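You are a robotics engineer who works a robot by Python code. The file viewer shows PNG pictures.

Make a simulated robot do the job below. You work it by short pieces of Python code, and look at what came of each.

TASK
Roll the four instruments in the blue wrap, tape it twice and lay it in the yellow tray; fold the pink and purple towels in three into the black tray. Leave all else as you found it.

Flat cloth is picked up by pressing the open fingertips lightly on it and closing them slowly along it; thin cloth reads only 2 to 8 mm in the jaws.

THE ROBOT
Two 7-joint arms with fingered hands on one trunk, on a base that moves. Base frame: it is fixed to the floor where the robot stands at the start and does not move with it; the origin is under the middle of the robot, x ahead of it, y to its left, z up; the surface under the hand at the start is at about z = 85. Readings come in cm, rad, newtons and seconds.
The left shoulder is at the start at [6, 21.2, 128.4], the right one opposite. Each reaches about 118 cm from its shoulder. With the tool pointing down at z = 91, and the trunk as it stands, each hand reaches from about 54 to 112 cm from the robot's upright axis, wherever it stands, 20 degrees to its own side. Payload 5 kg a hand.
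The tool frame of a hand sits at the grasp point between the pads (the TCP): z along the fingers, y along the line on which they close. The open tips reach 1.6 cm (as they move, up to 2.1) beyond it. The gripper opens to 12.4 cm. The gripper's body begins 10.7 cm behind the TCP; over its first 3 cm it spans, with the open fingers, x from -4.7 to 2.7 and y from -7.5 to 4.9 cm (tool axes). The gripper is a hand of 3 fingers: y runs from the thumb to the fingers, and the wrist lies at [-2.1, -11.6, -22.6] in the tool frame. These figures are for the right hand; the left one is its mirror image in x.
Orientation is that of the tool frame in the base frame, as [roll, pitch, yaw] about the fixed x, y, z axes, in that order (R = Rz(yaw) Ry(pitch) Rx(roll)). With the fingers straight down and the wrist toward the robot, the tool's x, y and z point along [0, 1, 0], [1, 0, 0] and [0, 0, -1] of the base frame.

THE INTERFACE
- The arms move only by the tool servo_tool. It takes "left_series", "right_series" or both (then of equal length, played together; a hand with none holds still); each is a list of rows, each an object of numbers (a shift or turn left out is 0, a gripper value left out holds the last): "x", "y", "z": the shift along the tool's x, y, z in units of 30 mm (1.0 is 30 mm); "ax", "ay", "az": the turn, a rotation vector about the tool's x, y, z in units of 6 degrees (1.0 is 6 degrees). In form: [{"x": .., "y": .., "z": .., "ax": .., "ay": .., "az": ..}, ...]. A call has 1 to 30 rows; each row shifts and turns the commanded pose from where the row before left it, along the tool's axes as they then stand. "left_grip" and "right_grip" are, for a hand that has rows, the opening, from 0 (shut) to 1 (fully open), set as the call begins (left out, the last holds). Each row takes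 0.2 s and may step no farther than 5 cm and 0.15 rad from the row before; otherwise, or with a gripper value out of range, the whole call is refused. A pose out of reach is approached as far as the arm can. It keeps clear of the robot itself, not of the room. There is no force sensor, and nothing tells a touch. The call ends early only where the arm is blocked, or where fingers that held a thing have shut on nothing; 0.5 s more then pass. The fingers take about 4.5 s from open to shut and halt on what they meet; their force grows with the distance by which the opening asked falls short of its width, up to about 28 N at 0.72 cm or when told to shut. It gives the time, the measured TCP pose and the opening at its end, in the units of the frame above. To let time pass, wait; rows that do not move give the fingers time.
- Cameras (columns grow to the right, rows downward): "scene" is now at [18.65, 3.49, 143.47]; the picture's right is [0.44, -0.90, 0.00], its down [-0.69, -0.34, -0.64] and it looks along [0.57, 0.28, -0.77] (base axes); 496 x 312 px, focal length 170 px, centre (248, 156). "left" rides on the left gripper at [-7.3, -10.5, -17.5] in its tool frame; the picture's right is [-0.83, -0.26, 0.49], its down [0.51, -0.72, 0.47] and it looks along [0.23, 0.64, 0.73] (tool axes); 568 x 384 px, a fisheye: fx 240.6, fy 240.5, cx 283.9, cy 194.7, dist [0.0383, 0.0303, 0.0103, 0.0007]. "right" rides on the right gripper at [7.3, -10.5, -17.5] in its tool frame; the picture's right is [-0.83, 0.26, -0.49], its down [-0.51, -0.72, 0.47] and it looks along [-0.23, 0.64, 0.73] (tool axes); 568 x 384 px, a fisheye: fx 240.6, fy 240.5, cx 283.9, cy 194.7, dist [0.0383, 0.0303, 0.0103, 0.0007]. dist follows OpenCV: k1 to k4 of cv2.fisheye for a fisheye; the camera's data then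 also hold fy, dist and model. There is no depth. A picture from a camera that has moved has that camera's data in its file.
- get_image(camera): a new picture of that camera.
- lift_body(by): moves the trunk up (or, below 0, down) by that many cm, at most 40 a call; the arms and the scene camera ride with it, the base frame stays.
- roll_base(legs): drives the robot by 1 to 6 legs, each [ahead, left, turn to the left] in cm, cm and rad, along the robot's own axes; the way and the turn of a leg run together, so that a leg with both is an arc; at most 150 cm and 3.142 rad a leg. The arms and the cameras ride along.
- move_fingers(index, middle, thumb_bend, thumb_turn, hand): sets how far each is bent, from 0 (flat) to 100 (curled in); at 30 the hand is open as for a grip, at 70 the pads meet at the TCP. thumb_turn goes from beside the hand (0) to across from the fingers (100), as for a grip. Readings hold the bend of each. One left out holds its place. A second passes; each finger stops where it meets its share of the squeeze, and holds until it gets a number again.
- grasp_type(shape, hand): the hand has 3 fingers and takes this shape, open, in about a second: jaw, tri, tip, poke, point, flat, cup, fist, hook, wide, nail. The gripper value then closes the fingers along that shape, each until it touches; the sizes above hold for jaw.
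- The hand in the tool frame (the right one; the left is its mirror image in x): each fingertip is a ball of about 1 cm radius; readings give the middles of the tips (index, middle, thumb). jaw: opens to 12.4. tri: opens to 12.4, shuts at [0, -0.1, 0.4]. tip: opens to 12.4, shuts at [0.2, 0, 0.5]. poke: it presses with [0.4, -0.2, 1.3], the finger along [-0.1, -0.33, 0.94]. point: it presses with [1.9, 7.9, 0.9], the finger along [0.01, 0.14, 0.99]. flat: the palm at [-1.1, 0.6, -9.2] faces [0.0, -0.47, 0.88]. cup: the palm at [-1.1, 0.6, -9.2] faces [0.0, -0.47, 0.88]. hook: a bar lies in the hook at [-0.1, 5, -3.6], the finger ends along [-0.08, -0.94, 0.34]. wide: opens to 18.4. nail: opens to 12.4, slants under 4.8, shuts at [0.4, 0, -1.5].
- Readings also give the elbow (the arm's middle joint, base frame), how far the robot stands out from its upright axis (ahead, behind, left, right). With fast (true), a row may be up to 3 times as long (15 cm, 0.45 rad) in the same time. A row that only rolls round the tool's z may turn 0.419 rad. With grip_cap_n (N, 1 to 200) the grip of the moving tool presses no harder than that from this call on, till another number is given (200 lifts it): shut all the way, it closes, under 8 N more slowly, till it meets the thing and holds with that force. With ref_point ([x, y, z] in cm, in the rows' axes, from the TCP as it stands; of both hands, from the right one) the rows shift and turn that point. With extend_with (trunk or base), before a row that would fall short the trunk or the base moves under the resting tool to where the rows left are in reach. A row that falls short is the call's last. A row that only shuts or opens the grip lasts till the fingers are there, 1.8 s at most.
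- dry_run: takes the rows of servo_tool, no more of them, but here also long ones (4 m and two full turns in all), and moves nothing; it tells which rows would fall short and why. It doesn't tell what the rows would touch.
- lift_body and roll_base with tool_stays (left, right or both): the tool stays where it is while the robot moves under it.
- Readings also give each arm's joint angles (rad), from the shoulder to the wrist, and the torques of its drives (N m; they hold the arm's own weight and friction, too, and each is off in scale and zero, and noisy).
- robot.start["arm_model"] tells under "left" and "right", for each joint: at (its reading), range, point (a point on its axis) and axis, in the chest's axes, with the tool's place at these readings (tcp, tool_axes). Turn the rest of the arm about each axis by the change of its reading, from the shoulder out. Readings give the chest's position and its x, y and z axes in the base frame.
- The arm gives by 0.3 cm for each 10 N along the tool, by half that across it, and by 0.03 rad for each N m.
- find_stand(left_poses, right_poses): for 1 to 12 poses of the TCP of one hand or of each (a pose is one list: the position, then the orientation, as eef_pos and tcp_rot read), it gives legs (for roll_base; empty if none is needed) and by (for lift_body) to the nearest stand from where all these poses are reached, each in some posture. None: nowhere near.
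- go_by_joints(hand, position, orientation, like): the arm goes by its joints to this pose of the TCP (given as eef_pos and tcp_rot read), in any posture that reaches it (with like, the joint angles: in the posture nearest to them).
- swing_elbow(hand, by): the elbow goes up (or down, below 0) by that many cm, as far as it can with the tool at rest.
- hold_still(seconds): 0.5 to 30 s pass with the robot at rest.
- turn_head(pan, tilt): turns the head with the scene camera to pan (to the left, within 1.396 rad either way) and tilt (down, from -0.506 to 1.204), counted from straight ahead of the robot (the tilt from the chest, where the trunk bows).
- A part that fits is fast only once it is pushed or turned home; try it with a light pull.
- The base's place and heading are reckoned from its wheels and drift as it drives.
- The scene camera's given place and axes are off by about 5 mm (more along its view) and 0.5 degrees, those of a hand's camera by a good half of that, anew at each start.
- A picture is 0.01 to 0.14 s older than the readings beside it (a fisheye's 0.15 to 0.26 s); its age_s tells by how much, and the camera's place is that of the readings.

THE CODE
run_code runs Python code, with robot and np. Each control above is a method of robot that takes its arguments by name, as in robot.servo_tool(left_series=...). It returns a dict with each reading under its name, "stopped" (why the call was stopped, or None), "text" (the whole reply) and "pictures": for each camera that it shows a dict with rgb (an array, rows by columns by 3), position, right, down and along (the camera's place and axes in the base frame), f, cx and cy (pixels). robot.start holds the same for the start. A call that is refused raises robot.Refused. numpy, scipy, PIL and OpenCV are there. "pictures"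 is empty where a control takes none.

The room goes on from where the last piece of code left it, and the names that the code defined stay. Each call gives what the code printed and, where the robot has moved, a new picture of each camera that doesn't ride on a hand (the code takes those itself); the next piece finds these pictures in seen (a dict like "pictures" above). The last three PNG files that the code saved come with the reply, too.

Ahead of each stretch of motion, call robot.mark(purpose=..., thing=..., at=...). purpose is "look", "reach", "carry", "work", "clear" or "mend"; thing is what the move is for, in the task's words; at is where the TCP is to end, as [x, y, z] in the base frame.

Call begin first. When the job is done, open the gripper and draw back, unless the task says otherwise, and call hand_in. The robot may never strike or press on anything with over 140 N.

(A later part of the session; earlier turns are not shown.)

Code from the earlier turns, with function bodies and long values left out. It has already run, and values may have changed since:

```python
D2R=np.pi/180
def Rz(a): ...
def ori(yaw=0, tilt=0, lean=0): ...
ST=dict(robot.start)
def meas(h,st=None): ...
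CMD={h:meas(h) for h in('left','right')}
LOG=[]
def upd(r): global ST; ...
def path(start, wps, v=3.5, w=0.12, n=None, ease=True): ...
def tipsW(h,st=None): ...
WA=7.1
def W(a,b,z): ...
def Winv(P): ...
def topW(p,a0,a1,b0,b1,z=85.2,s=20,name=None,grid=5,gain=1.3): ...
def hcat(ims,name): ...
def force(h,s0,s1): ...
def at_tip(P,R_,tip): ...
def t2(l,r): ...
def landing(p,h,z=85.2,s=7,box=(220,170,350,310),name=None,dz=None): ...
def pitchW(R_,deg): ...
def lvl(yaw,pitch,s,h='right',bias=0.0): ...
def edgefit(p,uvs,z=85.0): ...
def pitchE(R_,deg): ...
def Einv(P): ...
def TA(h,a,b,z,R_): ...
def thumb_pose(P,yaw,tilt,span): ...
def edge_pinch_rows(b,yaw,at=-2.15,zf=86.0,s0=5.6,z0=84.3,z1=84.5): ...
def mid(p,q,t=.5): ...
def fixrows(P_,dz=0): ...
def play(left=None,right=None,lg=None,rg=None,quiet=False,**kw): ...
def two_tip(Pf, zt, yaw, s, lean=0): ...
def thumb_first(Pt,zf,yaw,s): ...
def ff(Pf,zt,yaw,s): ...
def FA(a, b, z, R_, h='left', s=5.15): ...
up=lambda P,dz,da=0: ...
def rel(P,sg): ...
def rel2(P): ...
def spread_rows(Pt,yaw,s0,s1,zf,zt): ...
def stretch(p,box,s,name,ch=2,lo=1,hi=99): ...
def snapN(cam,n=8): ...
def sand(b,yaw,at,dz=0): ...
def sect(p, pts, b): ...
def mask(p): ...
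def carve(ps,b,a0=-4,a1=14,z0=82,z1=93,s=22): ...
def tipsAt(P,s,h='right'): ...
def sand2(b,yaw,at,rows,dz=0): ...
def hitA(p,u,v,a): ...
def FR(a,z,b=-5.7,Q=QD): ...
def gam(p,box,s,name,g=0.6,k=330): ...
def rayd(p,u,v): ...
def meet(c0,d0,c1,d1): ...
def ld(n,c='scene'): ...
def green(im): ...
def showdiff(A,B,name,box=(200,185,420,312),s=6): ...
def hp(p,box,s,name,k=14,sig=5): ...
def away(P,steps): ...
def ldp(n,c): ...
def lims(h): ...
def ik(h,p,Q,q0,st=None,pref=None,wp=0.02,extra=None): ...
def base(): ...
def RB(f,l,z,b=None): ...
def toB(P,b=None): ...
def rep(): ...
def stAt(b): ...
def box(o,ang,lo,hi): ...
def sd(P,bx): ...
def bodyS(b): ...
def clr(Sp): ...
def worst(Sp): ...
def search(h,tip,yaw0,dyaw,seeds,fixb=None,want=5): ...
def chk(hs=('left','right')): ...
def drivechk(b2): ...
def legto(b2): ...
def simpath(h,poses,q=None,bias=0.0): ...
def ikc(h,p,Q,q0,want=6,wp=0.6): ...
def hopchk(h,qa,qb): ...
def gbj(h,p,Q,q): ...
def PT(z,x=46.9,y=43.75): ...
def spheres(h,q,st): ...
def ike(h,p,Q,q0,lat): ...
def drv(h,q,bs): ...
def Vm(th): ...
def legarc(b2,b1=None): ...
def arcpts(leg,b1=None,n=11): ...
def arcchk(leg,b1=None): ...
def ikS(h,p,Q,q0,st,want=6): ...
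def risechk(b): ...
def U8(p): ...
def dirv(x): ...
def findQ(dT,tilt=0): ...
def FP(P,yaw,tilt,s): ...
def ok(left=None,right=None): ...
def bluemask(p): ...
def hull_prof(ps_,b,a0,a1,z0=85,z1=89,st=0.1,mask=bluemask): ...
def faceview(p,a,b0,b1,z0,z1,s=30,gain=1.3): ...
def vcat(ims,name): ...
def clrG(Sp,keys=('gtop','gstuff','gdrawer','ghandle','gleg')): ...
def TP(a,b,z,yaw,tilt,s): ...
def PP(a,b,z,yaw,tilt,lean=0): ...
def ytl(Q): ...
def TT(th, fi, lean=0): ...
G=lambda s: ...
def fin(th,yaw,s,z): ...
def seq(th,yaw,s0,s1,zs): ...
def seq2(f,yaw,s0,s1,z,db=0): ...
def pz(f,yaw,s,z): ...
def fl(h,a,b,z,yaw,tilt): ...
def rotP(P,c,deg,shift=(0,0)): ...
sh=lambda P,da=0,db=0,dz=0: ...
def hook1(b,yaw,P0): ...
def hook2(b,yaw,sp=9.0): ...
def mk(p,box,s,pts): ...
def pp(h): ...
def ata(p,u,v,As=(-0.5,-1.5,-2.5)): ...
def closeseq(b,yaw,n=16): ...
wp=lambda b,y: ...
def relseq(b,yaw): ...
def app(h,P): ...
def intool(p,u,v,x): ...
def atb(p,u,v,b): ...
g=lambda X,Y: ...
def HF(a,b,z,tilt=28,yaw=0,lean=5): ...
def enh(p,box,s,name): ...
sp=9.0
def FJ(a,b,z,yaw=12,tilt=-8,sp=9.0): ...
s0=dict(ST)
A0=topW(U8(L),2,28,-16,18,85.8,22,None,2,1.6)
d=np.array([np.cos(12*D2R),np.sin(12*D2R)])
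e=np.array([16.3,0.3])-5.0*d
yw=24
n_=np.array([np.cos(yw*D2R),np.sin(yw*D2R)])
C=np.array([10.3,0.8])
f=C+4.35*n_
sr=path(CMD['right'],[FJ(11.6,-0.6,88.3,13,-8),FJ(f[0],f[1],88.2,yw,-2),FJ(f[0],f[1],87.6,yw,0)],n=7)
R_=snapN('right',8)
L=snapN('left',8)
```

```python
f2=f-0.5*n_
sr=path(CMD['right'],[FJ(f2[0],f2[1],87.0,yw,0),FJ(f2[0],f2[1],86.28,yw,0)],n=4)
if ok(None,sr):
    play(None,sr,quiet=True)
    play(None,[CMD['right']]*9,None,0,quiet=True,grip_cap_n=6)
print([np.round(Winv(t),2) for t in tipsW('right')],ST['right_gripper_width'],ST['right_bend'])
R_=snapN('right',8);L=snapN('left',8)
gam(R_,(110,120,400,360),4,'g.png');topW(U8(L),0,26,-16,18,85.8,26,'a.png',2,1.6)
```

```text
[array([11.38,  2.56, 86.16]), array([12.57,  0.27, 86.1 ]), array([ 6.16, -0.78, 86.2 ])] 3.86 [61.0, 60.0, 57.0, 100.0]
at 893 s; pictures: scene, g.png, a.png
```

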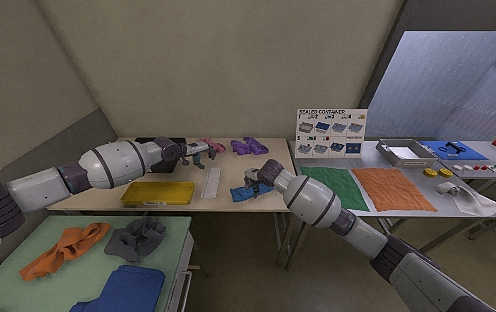

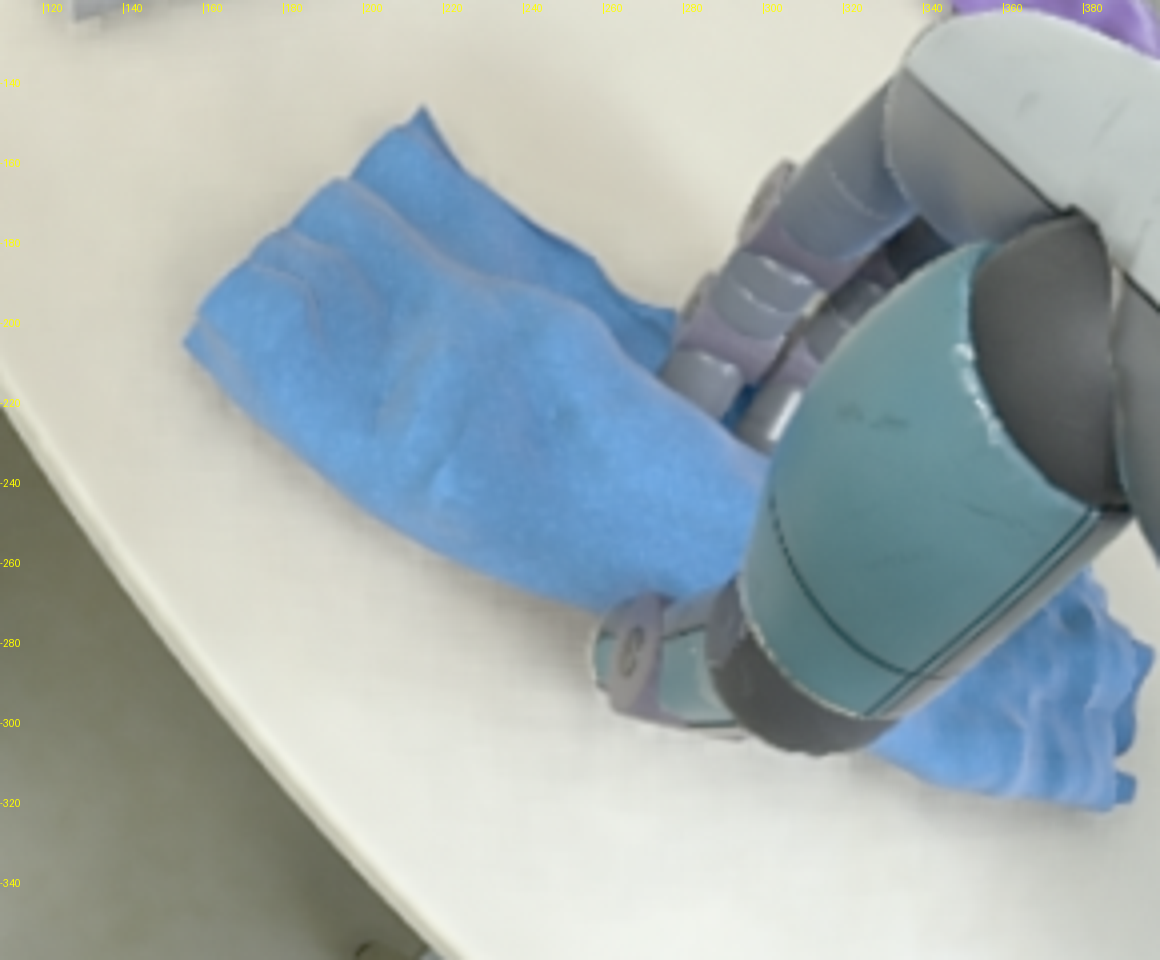

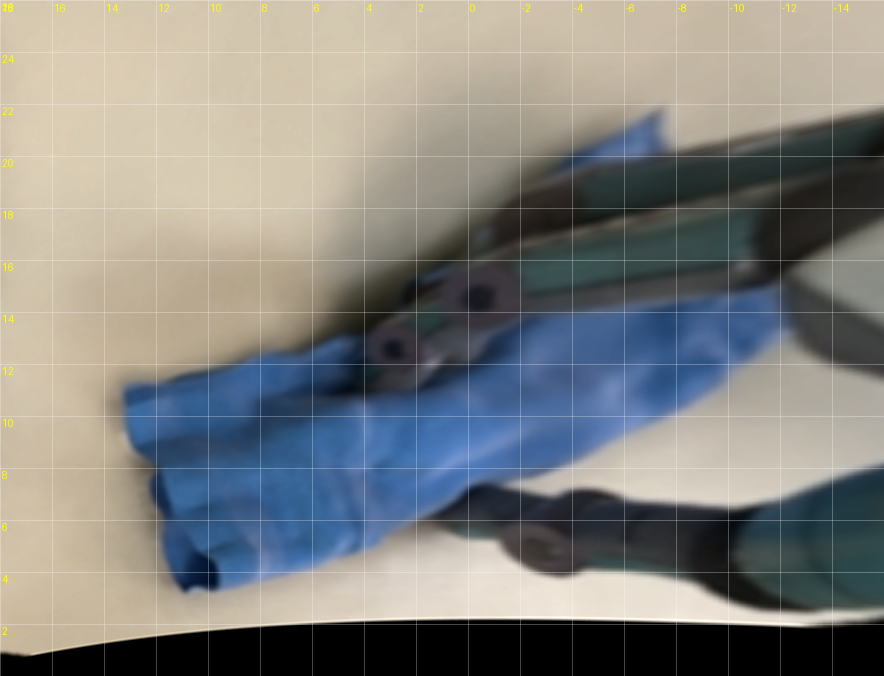

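```python
P0=CMD['right'];c0=P0[0].copy();print(np.round(Winv(c0),2))
def mv(P0,a,b,dz,dyaw): return (W(a,b,P0[0][2]+dz),Rz(dyaw)@P0[1])
a0,b0=Winv(c0)[:2]
sr=path(P0,[mv(P0,a0+1,b0,0.6,-2),mv(P0,a0+6,b0,0.7,-14),mv(P0,21.5,0.5,0.5,-26),mv(P0,22,0.5,0,-26)],n=17)
if ok(None,sr):
    robot.mark(purpose='carry',thing='blue wrap',at=[float(x) for x in sr[-1][0]])
    play(None,sr,quiet=True)
print([np.round(Winv(t),2) for t in tipsW('right')],ST['right_gripper_width'],ST['right_bend'])
R_=snapN('right',8);L=snapN('left',8)
gam(R_,(110,120,400,360),4,'g.png');topW(U8(L),10,36,-16,18,85.8,26,'a.png',2,1.6);gam(L,(330,70,500,250),5,'b.png')
```

```text
[ 9.56  0.86 86.8 ]
[array([23.75,  1.3 , 86.97]), array([23.92, -1.22, 86.95]), array([18.67,  0.69, 87.03])] 3.15 [66.0, 63.0, 57.0, 100.0]
at 899 s; pictures: scene, g.png, a.png, b.png
```

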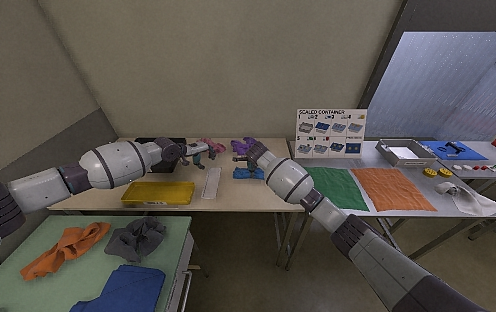

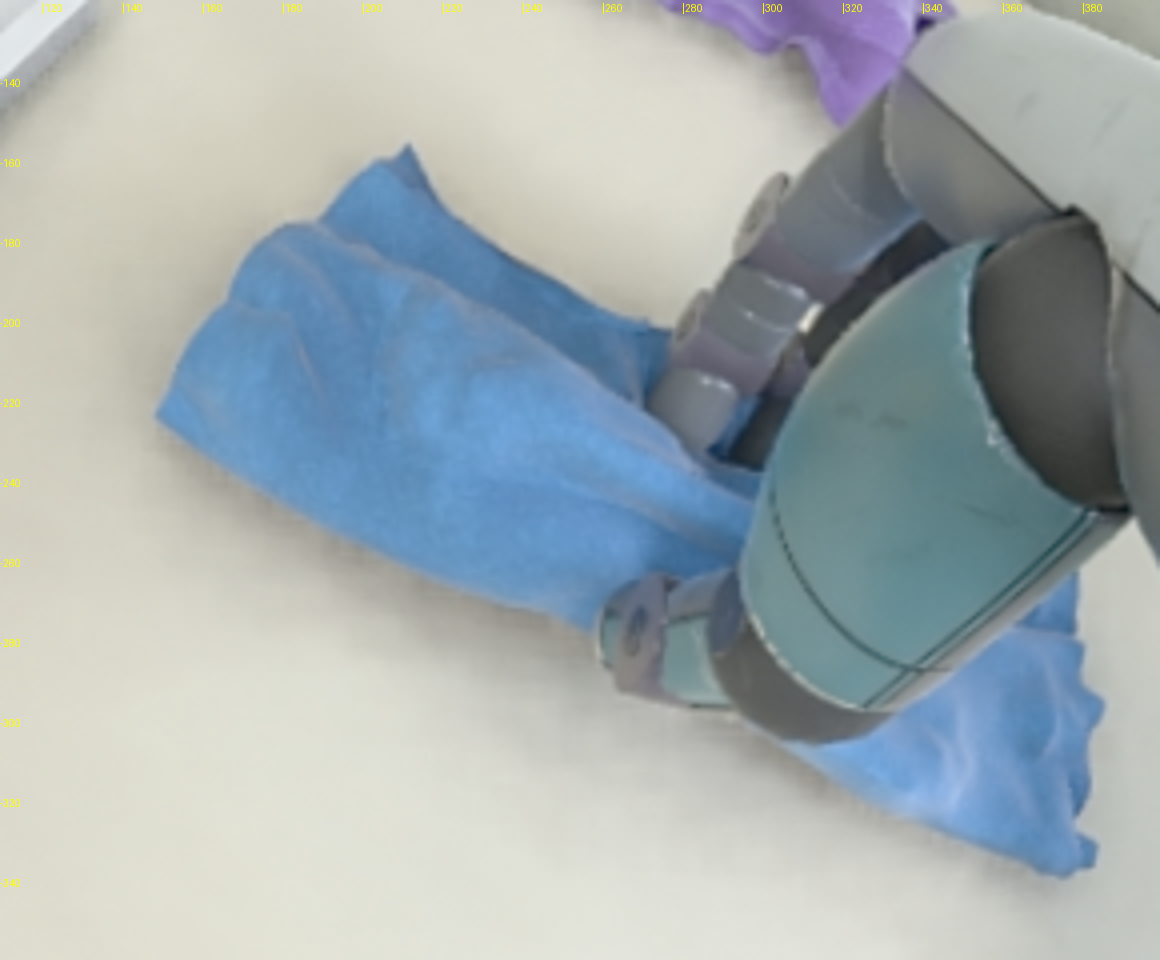

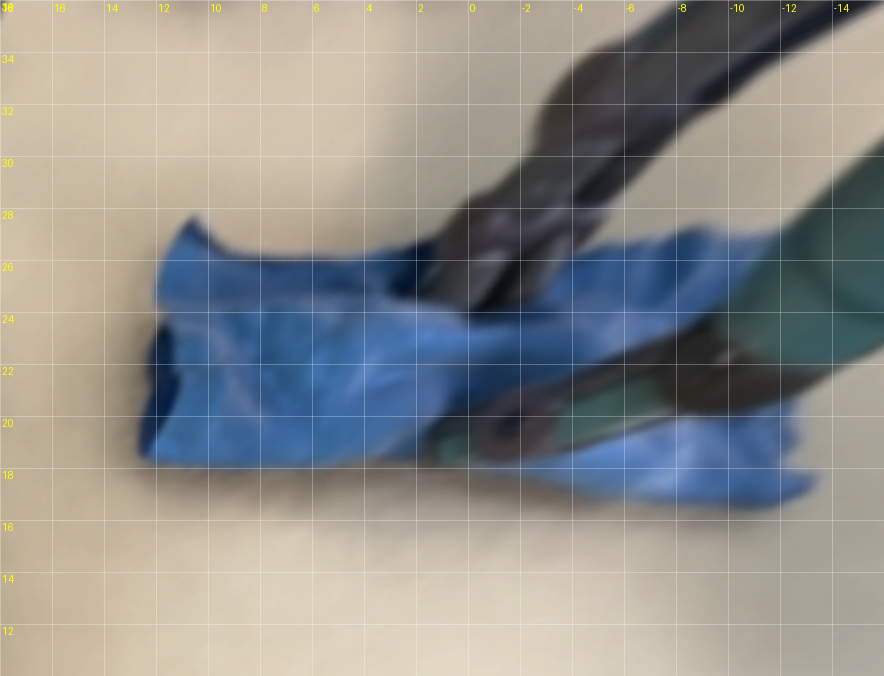

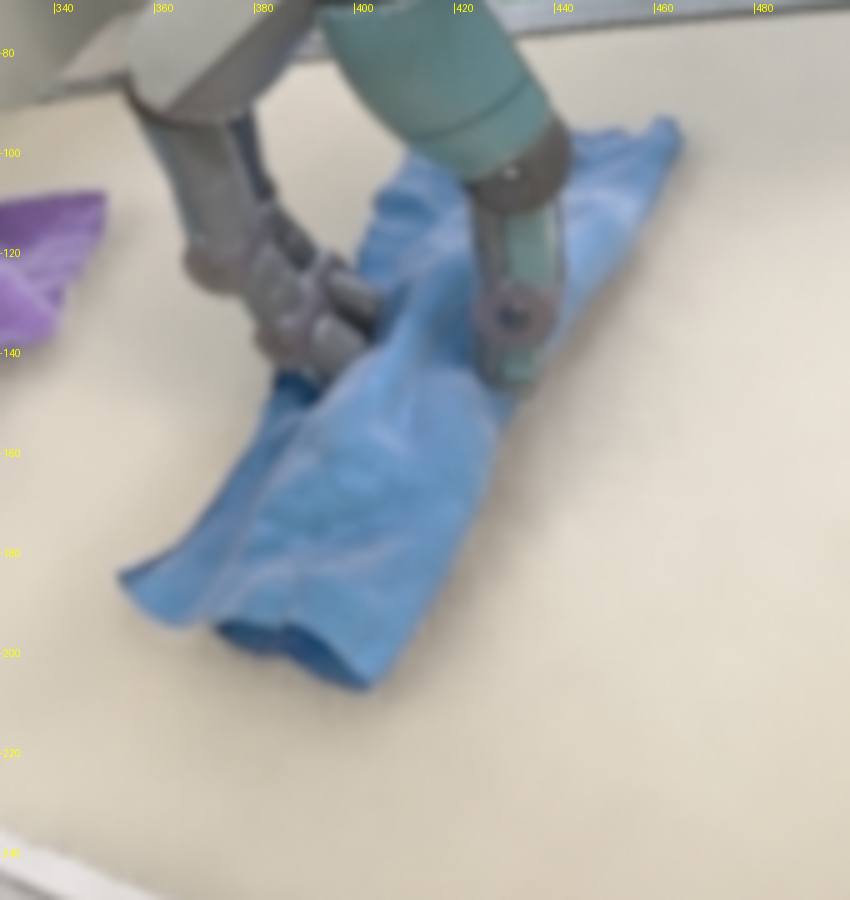

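```python
print(np.round(Winv(meas('right')[0]),2),np.round(Winv(CMD['right'][0]),2),ytl(meas('right')[1]),ST['right_fingertips'],ST['stopped'])
for l in LOG[-4:]:print(l['time'],l['right_joint torques'],l['right_joint angles'],l['right_fingertips'])
print(ST['text'][:400])
```

```text
[21.91  0.53 87.34] [22.   0.5 86.8] (np.float64(-2.1), np.float64(-0.2), np.float64(0.3)) [[0.84, 1.81, 0.37], [-1.67, 2.07, 0.37], [0.04, -3.24, 0.32]] None
883.5 [37.21, 3.14, 14.89, 15.91, -0.82, 0.94, 0.35] [0.738, 0.499, -0.901, 1.785, 0.475, -1.21, 0.534] [[0.91, 4.5, 0.46], [-1.65, 4.46, 0.48], [-0.02, -4.63, 0.41]]
884.6 [36.55, 2.44, 13.99, 15.92, -0.76, 0.83, 0.25] [0.719, 0.504, -0.904, 1.78, 0.463, -1.189, 0.534] [[0.91, 4.5, 0.46], [-1.65, 4.46, 0.48], [-0.02, -4.63, 0.41]]
888.3 [35.52, 4.42, 13.19, 15.26, -0.86, 0.7, 0.26] [0.719, 0.504, -0.904, 1.782, 0.463, -1.189, 0.534] [[0.93, 2.38, 0.45], [-1.64, 2.54, 0.51], [0.0, -3.75, 0.39]]
898.8 [31.89, 3.14, 7.78, 8.69, -0.78, -0.02, 0.01] [0.833, 0.293, -0.834, 1.449, 0.243, -1.304, 0.817] [[0.84, 1.81, 0.37], [-1.67, 2.07, 0.37], [0.04, -3.24, 0.32]]
time: 898.8
left_eef_pos: [69.72, 21.63, 94.79]
left_tcp_rot: [2.873, 0.0, 1.096]
left_gripper_width: 5.21
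left_shape: jaw
left_bend: [53.0, 53.0, 52.0, 100.0]
left_fingertips: [[-0.78, 3.49, 0.59], [1.51, 3.59, 0.49], [-0.01, -3.72, 0.31]]
left_joint angles: [1.229, 0.911, -1.424, 1.552, 1.234, -0.436, 0.073]
left_joint torques: [37.4, 10.37, 18.74, 4.16, 0.21, 1.5, 0.32]
left_elbow: [16.49, 49.1
at 899 s; pictures: none, as the robot has not moved
```

```python
P0=CMD['right']
sr=[sh(P0,0,0,0.5),sh(P0,0,0,0.8)]+[sh(P0,0,0,0.85)]*4+path(sh(P0,0,0,0.85),[sh(P0,-1,-2,5.5)],n=5)
if ok(None,sr):
    robot.mark(purpose='clear',thing='blue wrap',at=[float(x) for x in sr[-1][0]])
    play(None,sr,None,G(9),quiet=True,grip_cap_n=60)
print([np.round(Winv(t),2) for t in tipsW('right')],ST['right_gripper_width'],ST['right_bend'])
R_=snapN('right',12);L=snapN('left',12)
gam(R_,(110,120,400,360),4,'g.png');topW(U8(L),10,36,-16,18,85.8,26,'a.png',2,1.6);enh(L,(340,80,480,220),7,'b.png')
```

```text
[array([25.48, -0.87, 91.64]), array([25.31, -3.29, 91.59]), array([16.33, -1.37, 91.84])] 6.92 [48.0, 48.0, 48.0, 100.0]
at 901 s; pictures: scene, g.png, a.png, b.png
```

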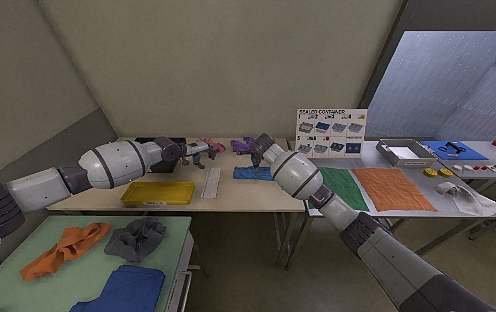

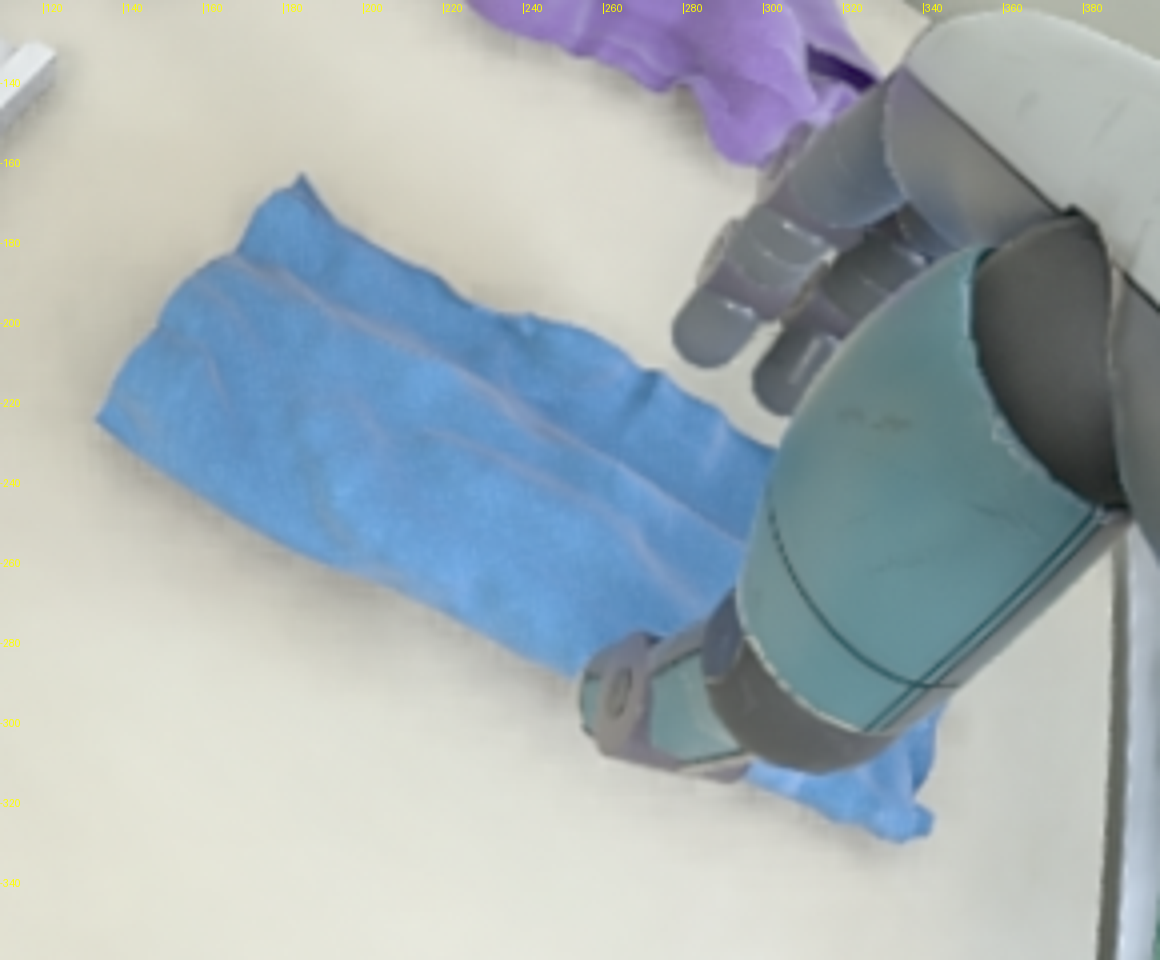

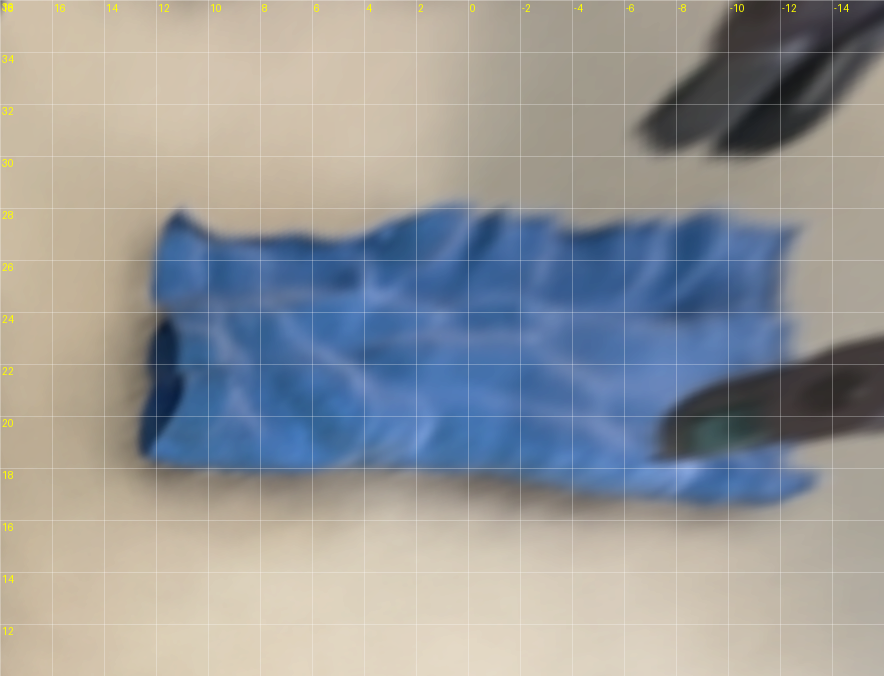

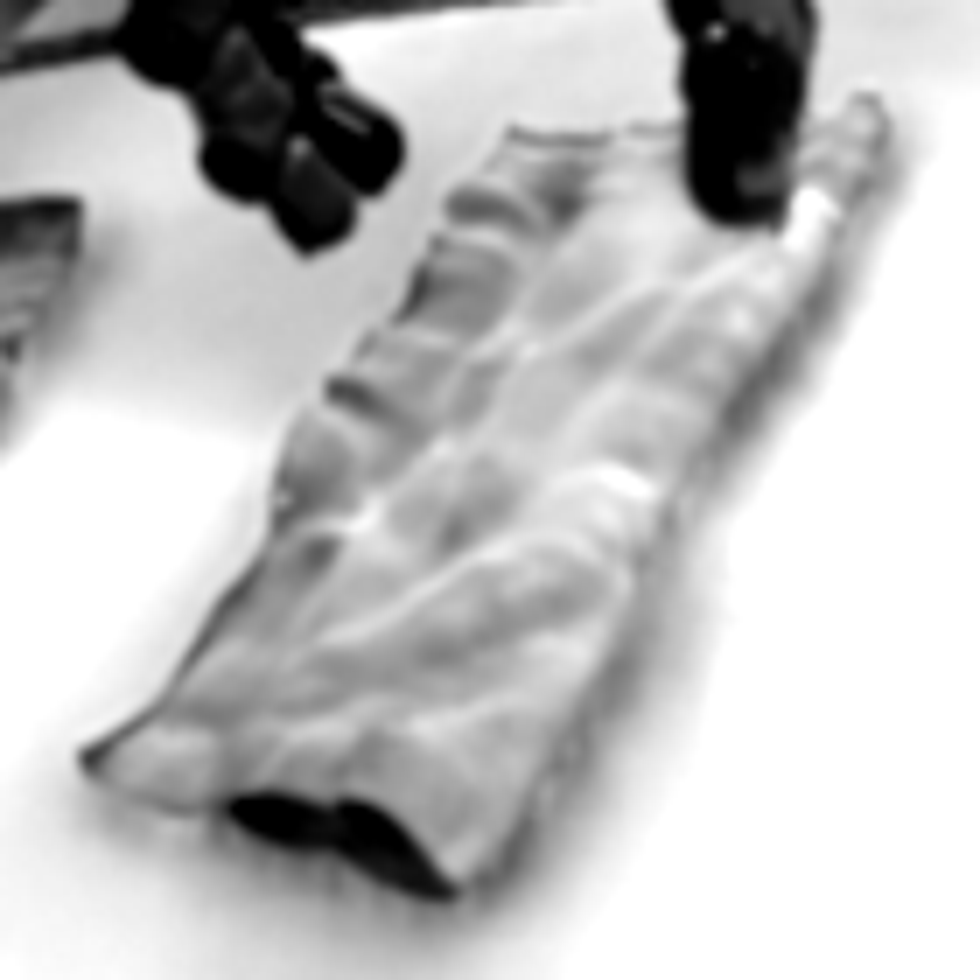

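```python
sr=path(CMD['right'],[(W(13.5,-1,88.5),ori(WA,24))],n=7)
if ok(None,sr):
    robot.mark(purpose='reach',thing='blue wrap',at=[float(x) for x in W(14,-1,83)])
    upd(robot.move_fingers(index=14,middle=14,thumb_bend=30,thumb_turn=0,hand='right'))
    play(None,sr,quiet=True)
print(ST['right_fingertips'],[np.round(Winv(t),2) for t in tipsW('right')],ST['right_bend'])
L=snapN('left',6);gam(L,(300,30,568,240),4,'g.png')
```

```text
[[1.22, 9.94, -1.13], [-1.5, 10.43, -0.39], [9.99, -6.44, -3.54]] [array([22.11,  0.14, 93.39]), array([22.86, -2.58, 92.91]), array([ 6.18,  8.93, 88.92])] [15.0, 14.0, 31.0, 43.0]
at 904 s; pictures: scene, g.png
```

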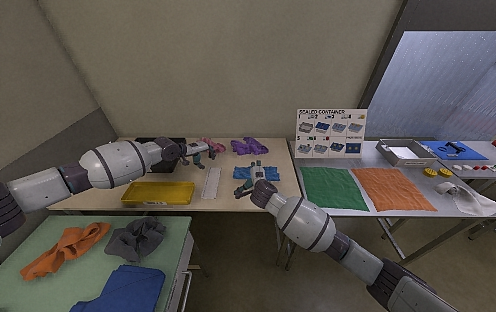

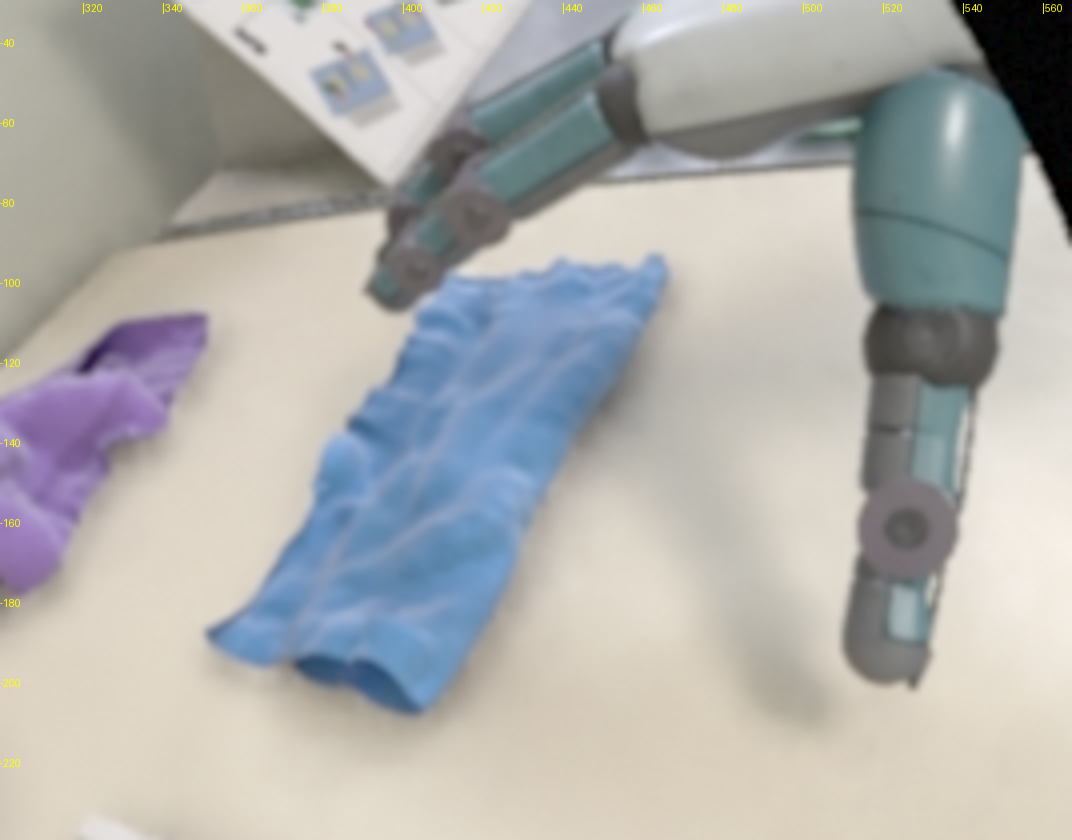

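```python
upd(robot.move_fingers(thumb_bend=70,thumb_turn=0,hand='right'))
print(ST['right_fingertips'],[np.round(Winv(t),2) for t in tipsW('right')],ST['right_bend'])
```

```text
[[1.22, 9.94, -1.13], [-1.5, 10.43, -0.39], [11.05, -0.15, -4.98]] [array([22.12,  0.17, 93.35]), array([22.87, -2.55, 92.86]), array([11.35, 10.  , 92.79])] [15.0, 14.0, 36.0, 22.0]
at 906 s; pictures: scene
```

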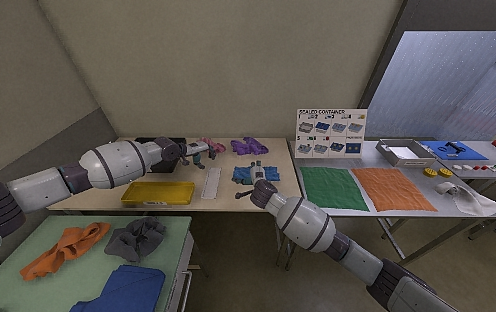

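```python
TIPF=np.array([-0.14,10.18,-0.76])
def HF(a,b,z,tilt=18,yaw=0,lean=2): return at_tip(W(a,b,z),ori(WA+yaw,tilt,lean),TIPF)
sr=path(CMD['right'],[HF(23.0,-1.2,89.0)],n=6)
if ok(None,sr): play(None,sr,quiet=True)
print(ST['right_fingertips'],[np.round(Winv(t),2) for t in tipsW('right')],ST['right_bend'])
L=snapN('left',6);gam(L,(300,30,568,240),4,'g.png')
```

```text
[[1.22, 9.94, -1.13], [-1.5, 10.43, -0.39], [11.29, 0.65, -6.19]] [array([2.267e+01, 8.000e-02, 8.916e+01]), array([23.36, -2.62, 88.51]), array([12.3 , 10.1 , 91.45])] [15.0, 14.0, 35.0, 23.0]
at 907 s; pictures: scene, g.png
```

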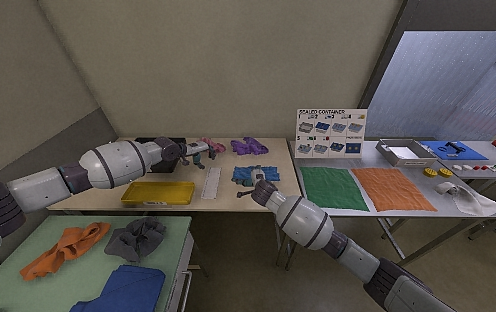

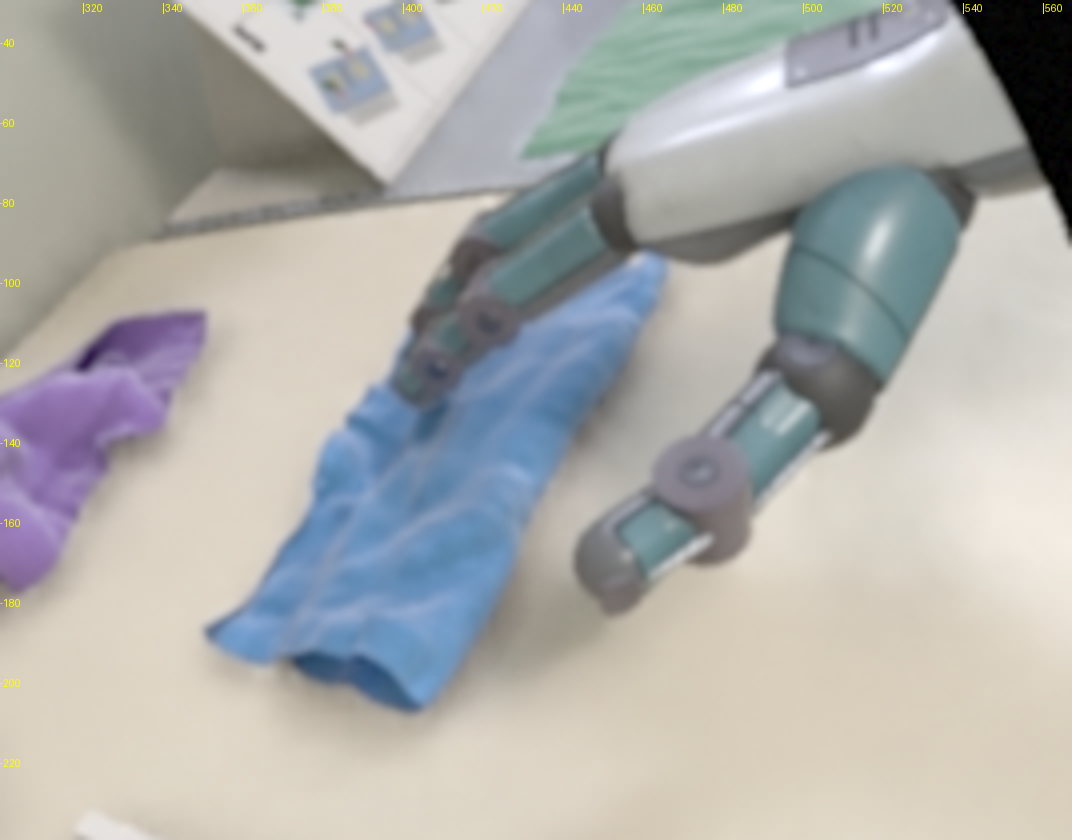

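```python
def HF(a,b,z,tilt=16,yaw=0,lean=-7): return at_tip(W(a,b,z),ori(WA+yaw,tilt,lean),TIPF)
s0=dict(ST)
sr=path(CMD['right'],[HF(22.7,-1.2,88.2),HF(22.7,-1.2,87.15)],n=5)
if ok(None,sr): play(None,sr,quiet=True)
def rp():
    print(ST['right_fingertips'],[np.round(Winv(t),2) for t in tipsW('right')],force('right',s0,ST),np.round(meas('right')[0]-CMD['right'][0],2),np.round(np.array(ST['right_joint torques'])-s0['right_joint torques'],2))
rp()
L=snapN('left',6);gam(L,(330,70,520,230),5,'g.png')
```

```text
[[1.22, 9.94, -1.13], [-1.52, 10.7, -0.44], [11.98, 0.42, -6.86]] [array([2.237e+01, 7.000e-02, 8.715e+01]), array([23.29, -2.71, 87.03]), array([11.64, 11.1 , 88.68])] [ 0.1 -1.   2.4] [ 0.03 -0.1  -0.17] [-0.74 -0.15 -1.3  -0.77  0.48 -0.02  0.09]
at 909 s; pictures: scene, g.png
```

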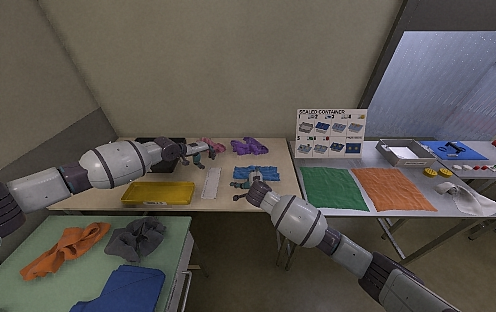

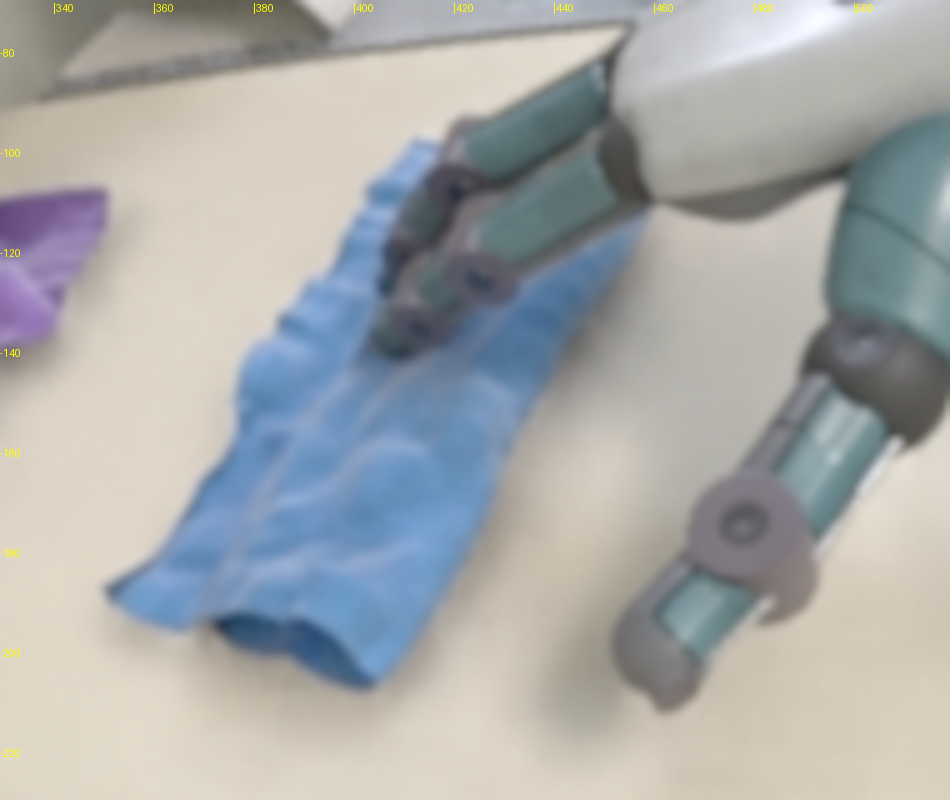

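```python
A0=topW(U8(L),8,32,-16,18,85.8,22,None,2,1.6)
sr=path(CMD['right'],[HF(22.4,-1.2,87.02),HF(18.6,-1.2,87.02)],n=8)
if ok(None,sr):
    robot.mark(purpose='work',thing='blue wrap',at=[float(x) for x in sr[-1][0]])
    play(None,sr,quiet=True)
rp()
L=snapN('left',6);gam(L,(330,70,520,230),5,'g.png');hcat([A0,topW(U8(L),8,32,-16,18,85.8,22,None,2,1.6)],'a.png')
```

```text
[[1.27, 9.9, -1.25], [-1.58, 10.74, -0.44], [12.1, 0.81, -7.8]] [array([18.17,  0.19, 87.15]), array([19.2 , -2.71, 86.95]), array([ 7.62, 11.39, 89.58])] [ 2.3 -0.6  2.3] [ 0.01 -0.03 -0.16] [-3.68 -0.71 -1.78 -0.36  0.72 -0.21  0.14]
at 911 s; pictures: scene, g.png, a.png
```

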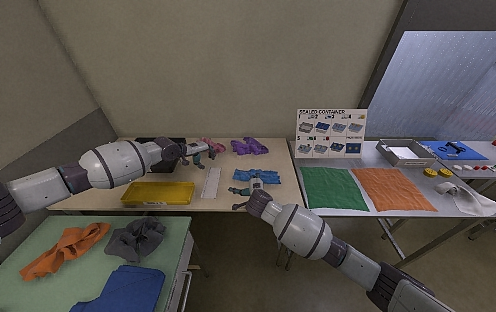

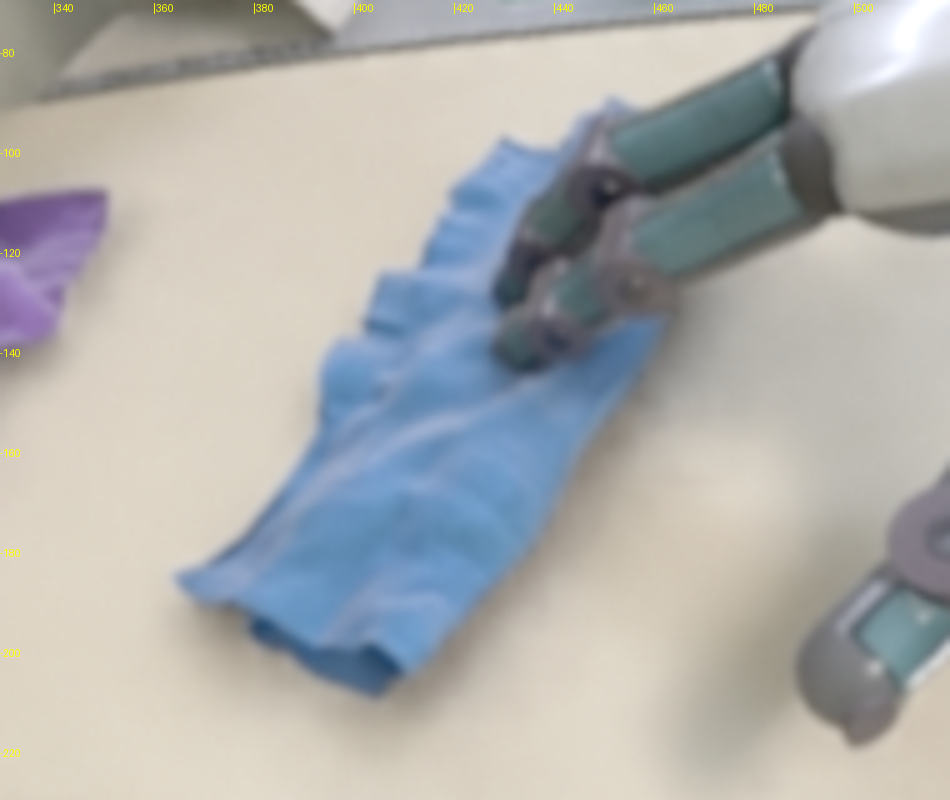

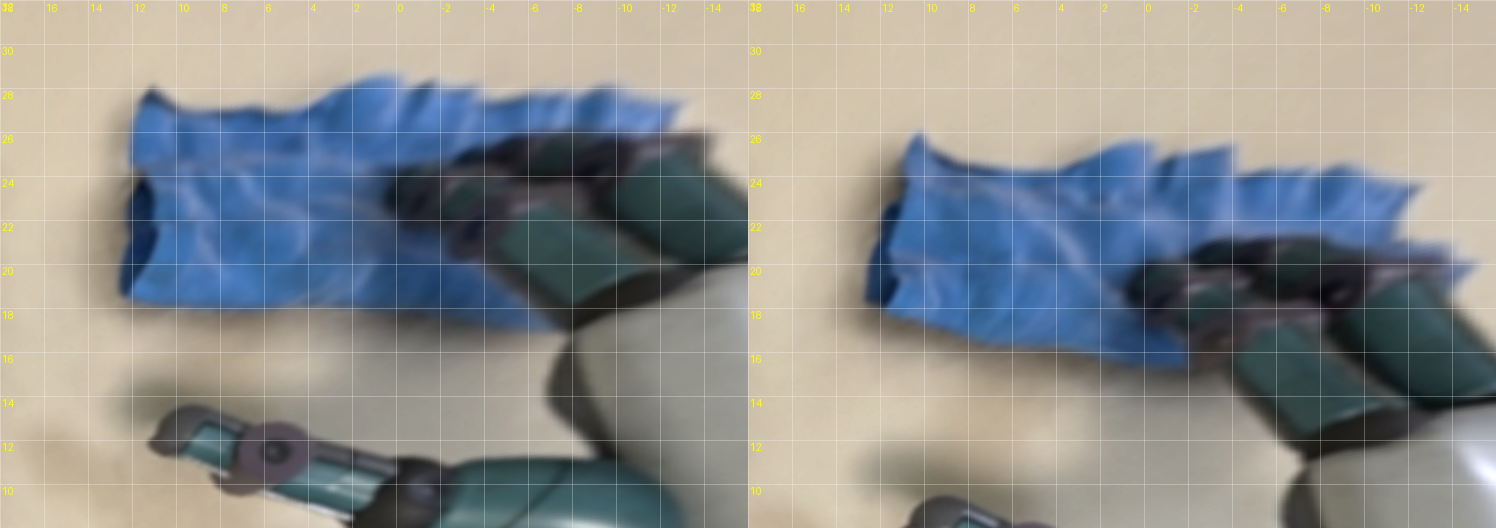

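```python
A0=topW(U8(L),8,32,-16,18,85.8,22,None,2,1.6)
sr=path(CMD['right'],[HF(15.2,-1.2,87.02)],n=6)
if ok(None,sr): play(None,sr,quiet=True)
rp()
L=snapN('left',6);A1=topW(U8(L),8,32,-16,18,85.8,22,None,2,1.6)
sr=path(CMD['right'],[HF(15.3,-1.0,89.2),HF(19,1.5,90.0)],n=6)
if ok(None,sr): play(None,sr,quiet=True)
L=snapN('left',8);gam(L,(330,70,520,230),5,'g.png');hcat([A1,topW(U8(L),8,32,-16,18,85.8,22,None,2,1.6)],'a.png');S=snapN('scene',10);topW(U8(S),8,32,-16,18,85.8,22,'b.png',2,1.6)
```

```text
[[1.14, 9.91, -1.03], [-1.58, 10.74, -0.44], [12.09, 0.91, -7.74]] [array([14.86, -0.  , 86.97]), array([15.82, -2.74, 86.96]), array([ 4.36, 11.36, 89.53])] [3.  0.1 1.2] [ 0.03 -0.06 -0.15] [-5.73  0.29 -2.16  0.26  0.5  -0.25  0.13]
at 914 s; pictures: scene, g.png, a.png, b.png
```

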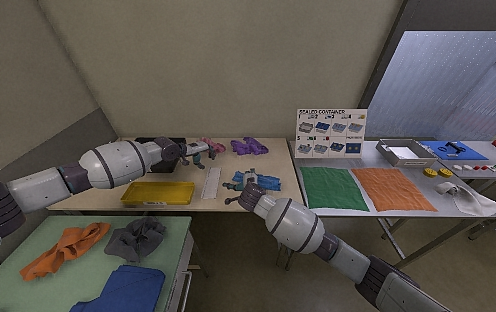

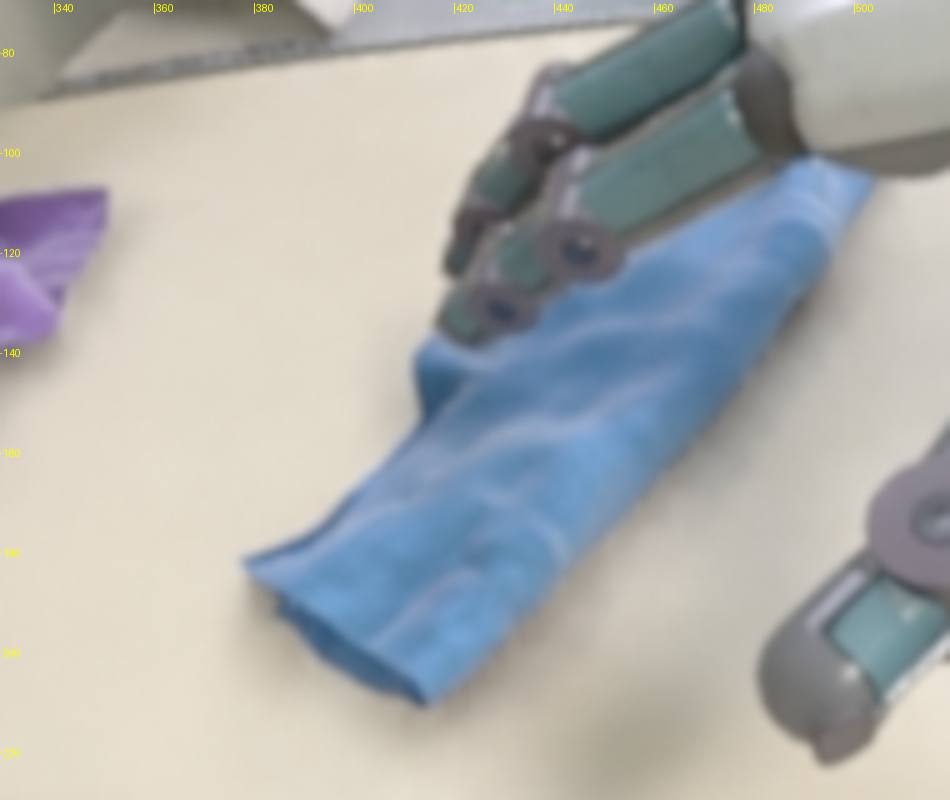

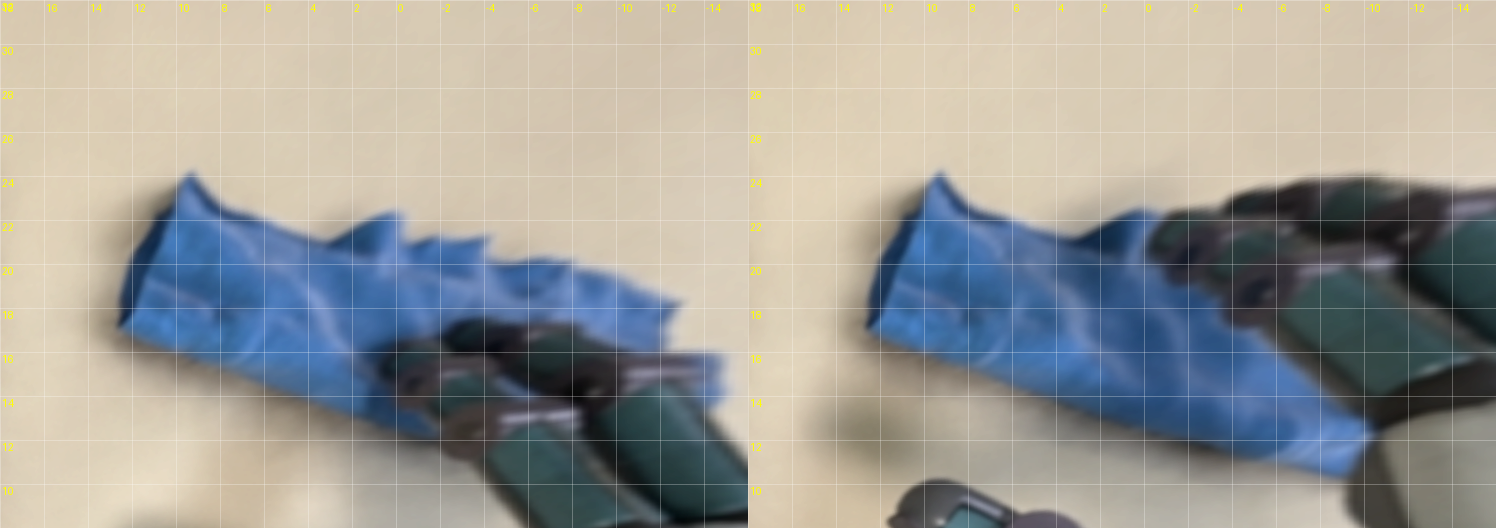

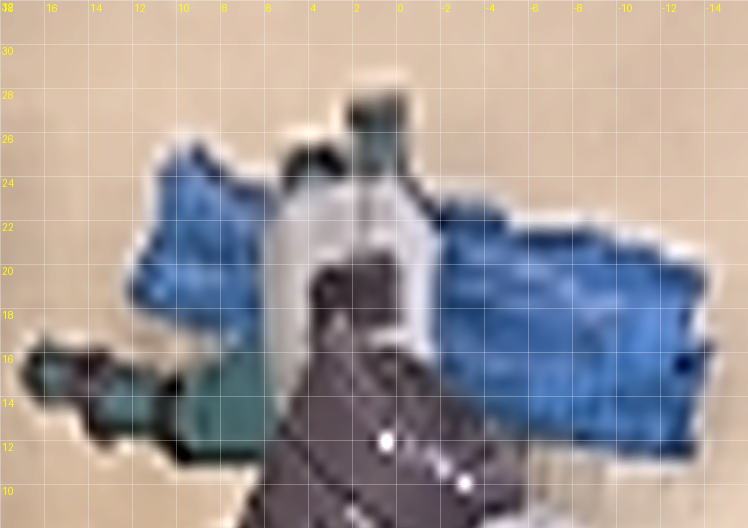

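```python
yw=-13;n_=np.array([np.cos(yw*D2R),np.sin(yw*D2R)])
st=np.array([18.0,0.6]);en=st-4.2*n_
s0=dict(ST)
sr=path(CMD['right'],[HF(st[0],st[1],88.4,16,-8),HF(st[0],st[1],87.15,16,-8)],n=5)
if ok(None,sr): play(None,sr,quiet=True)
rp()
L=snapN('left',6);A0=topW(U8(L),4,28,-16,18,85.8,22,None,2,1.6)
sr=path(CMD['right'],[HF(en[0],en[1],87.15,16,-8)],n=7)
if ok(None,sr): play(None,sr,quiet=True)
rp()
L=snapN('left',8);gam(L,(350,70,540,230),5,'g.png');hcat([A0,topW(U8(L),4,28,-16,18,85.8,22,None,2,1.6)],'a.png')
```

```text
[[1.14, 9.91, -1.03], [-1.58, 10.71, -0.46], [12.23, 0.78, -7.82]] [array([17.88,  1.93, 86.96]), array([18.41, -0.92, 86.98]), array([ 8.96, 14.82, 89.55])] [ 1.5 -0.2  0.4] [ 0.04  0.02 -0.23] [-1.82 -1.67 -2.43 -0.45  0.12 -0.15  0.06]
[[1.14, 9.91, -1.03], [-1.58, 10.71, -0.46], [12.23, 0.78, -7.82]] [array([13.73,  2.82, 86.95]), array([ 1.426e+01, -2.000e-02,  8.697e+01]), array([ 4.82, 15.72, 89.54])] [ 4.2  0.3 -0.9] [-0.01 -0.04 -0.24] [-4.32 -0.87 -2.73  0.81  0.31 -0.25 -0.08]
at 919 s; pictures: scene, g.png, a.png
```

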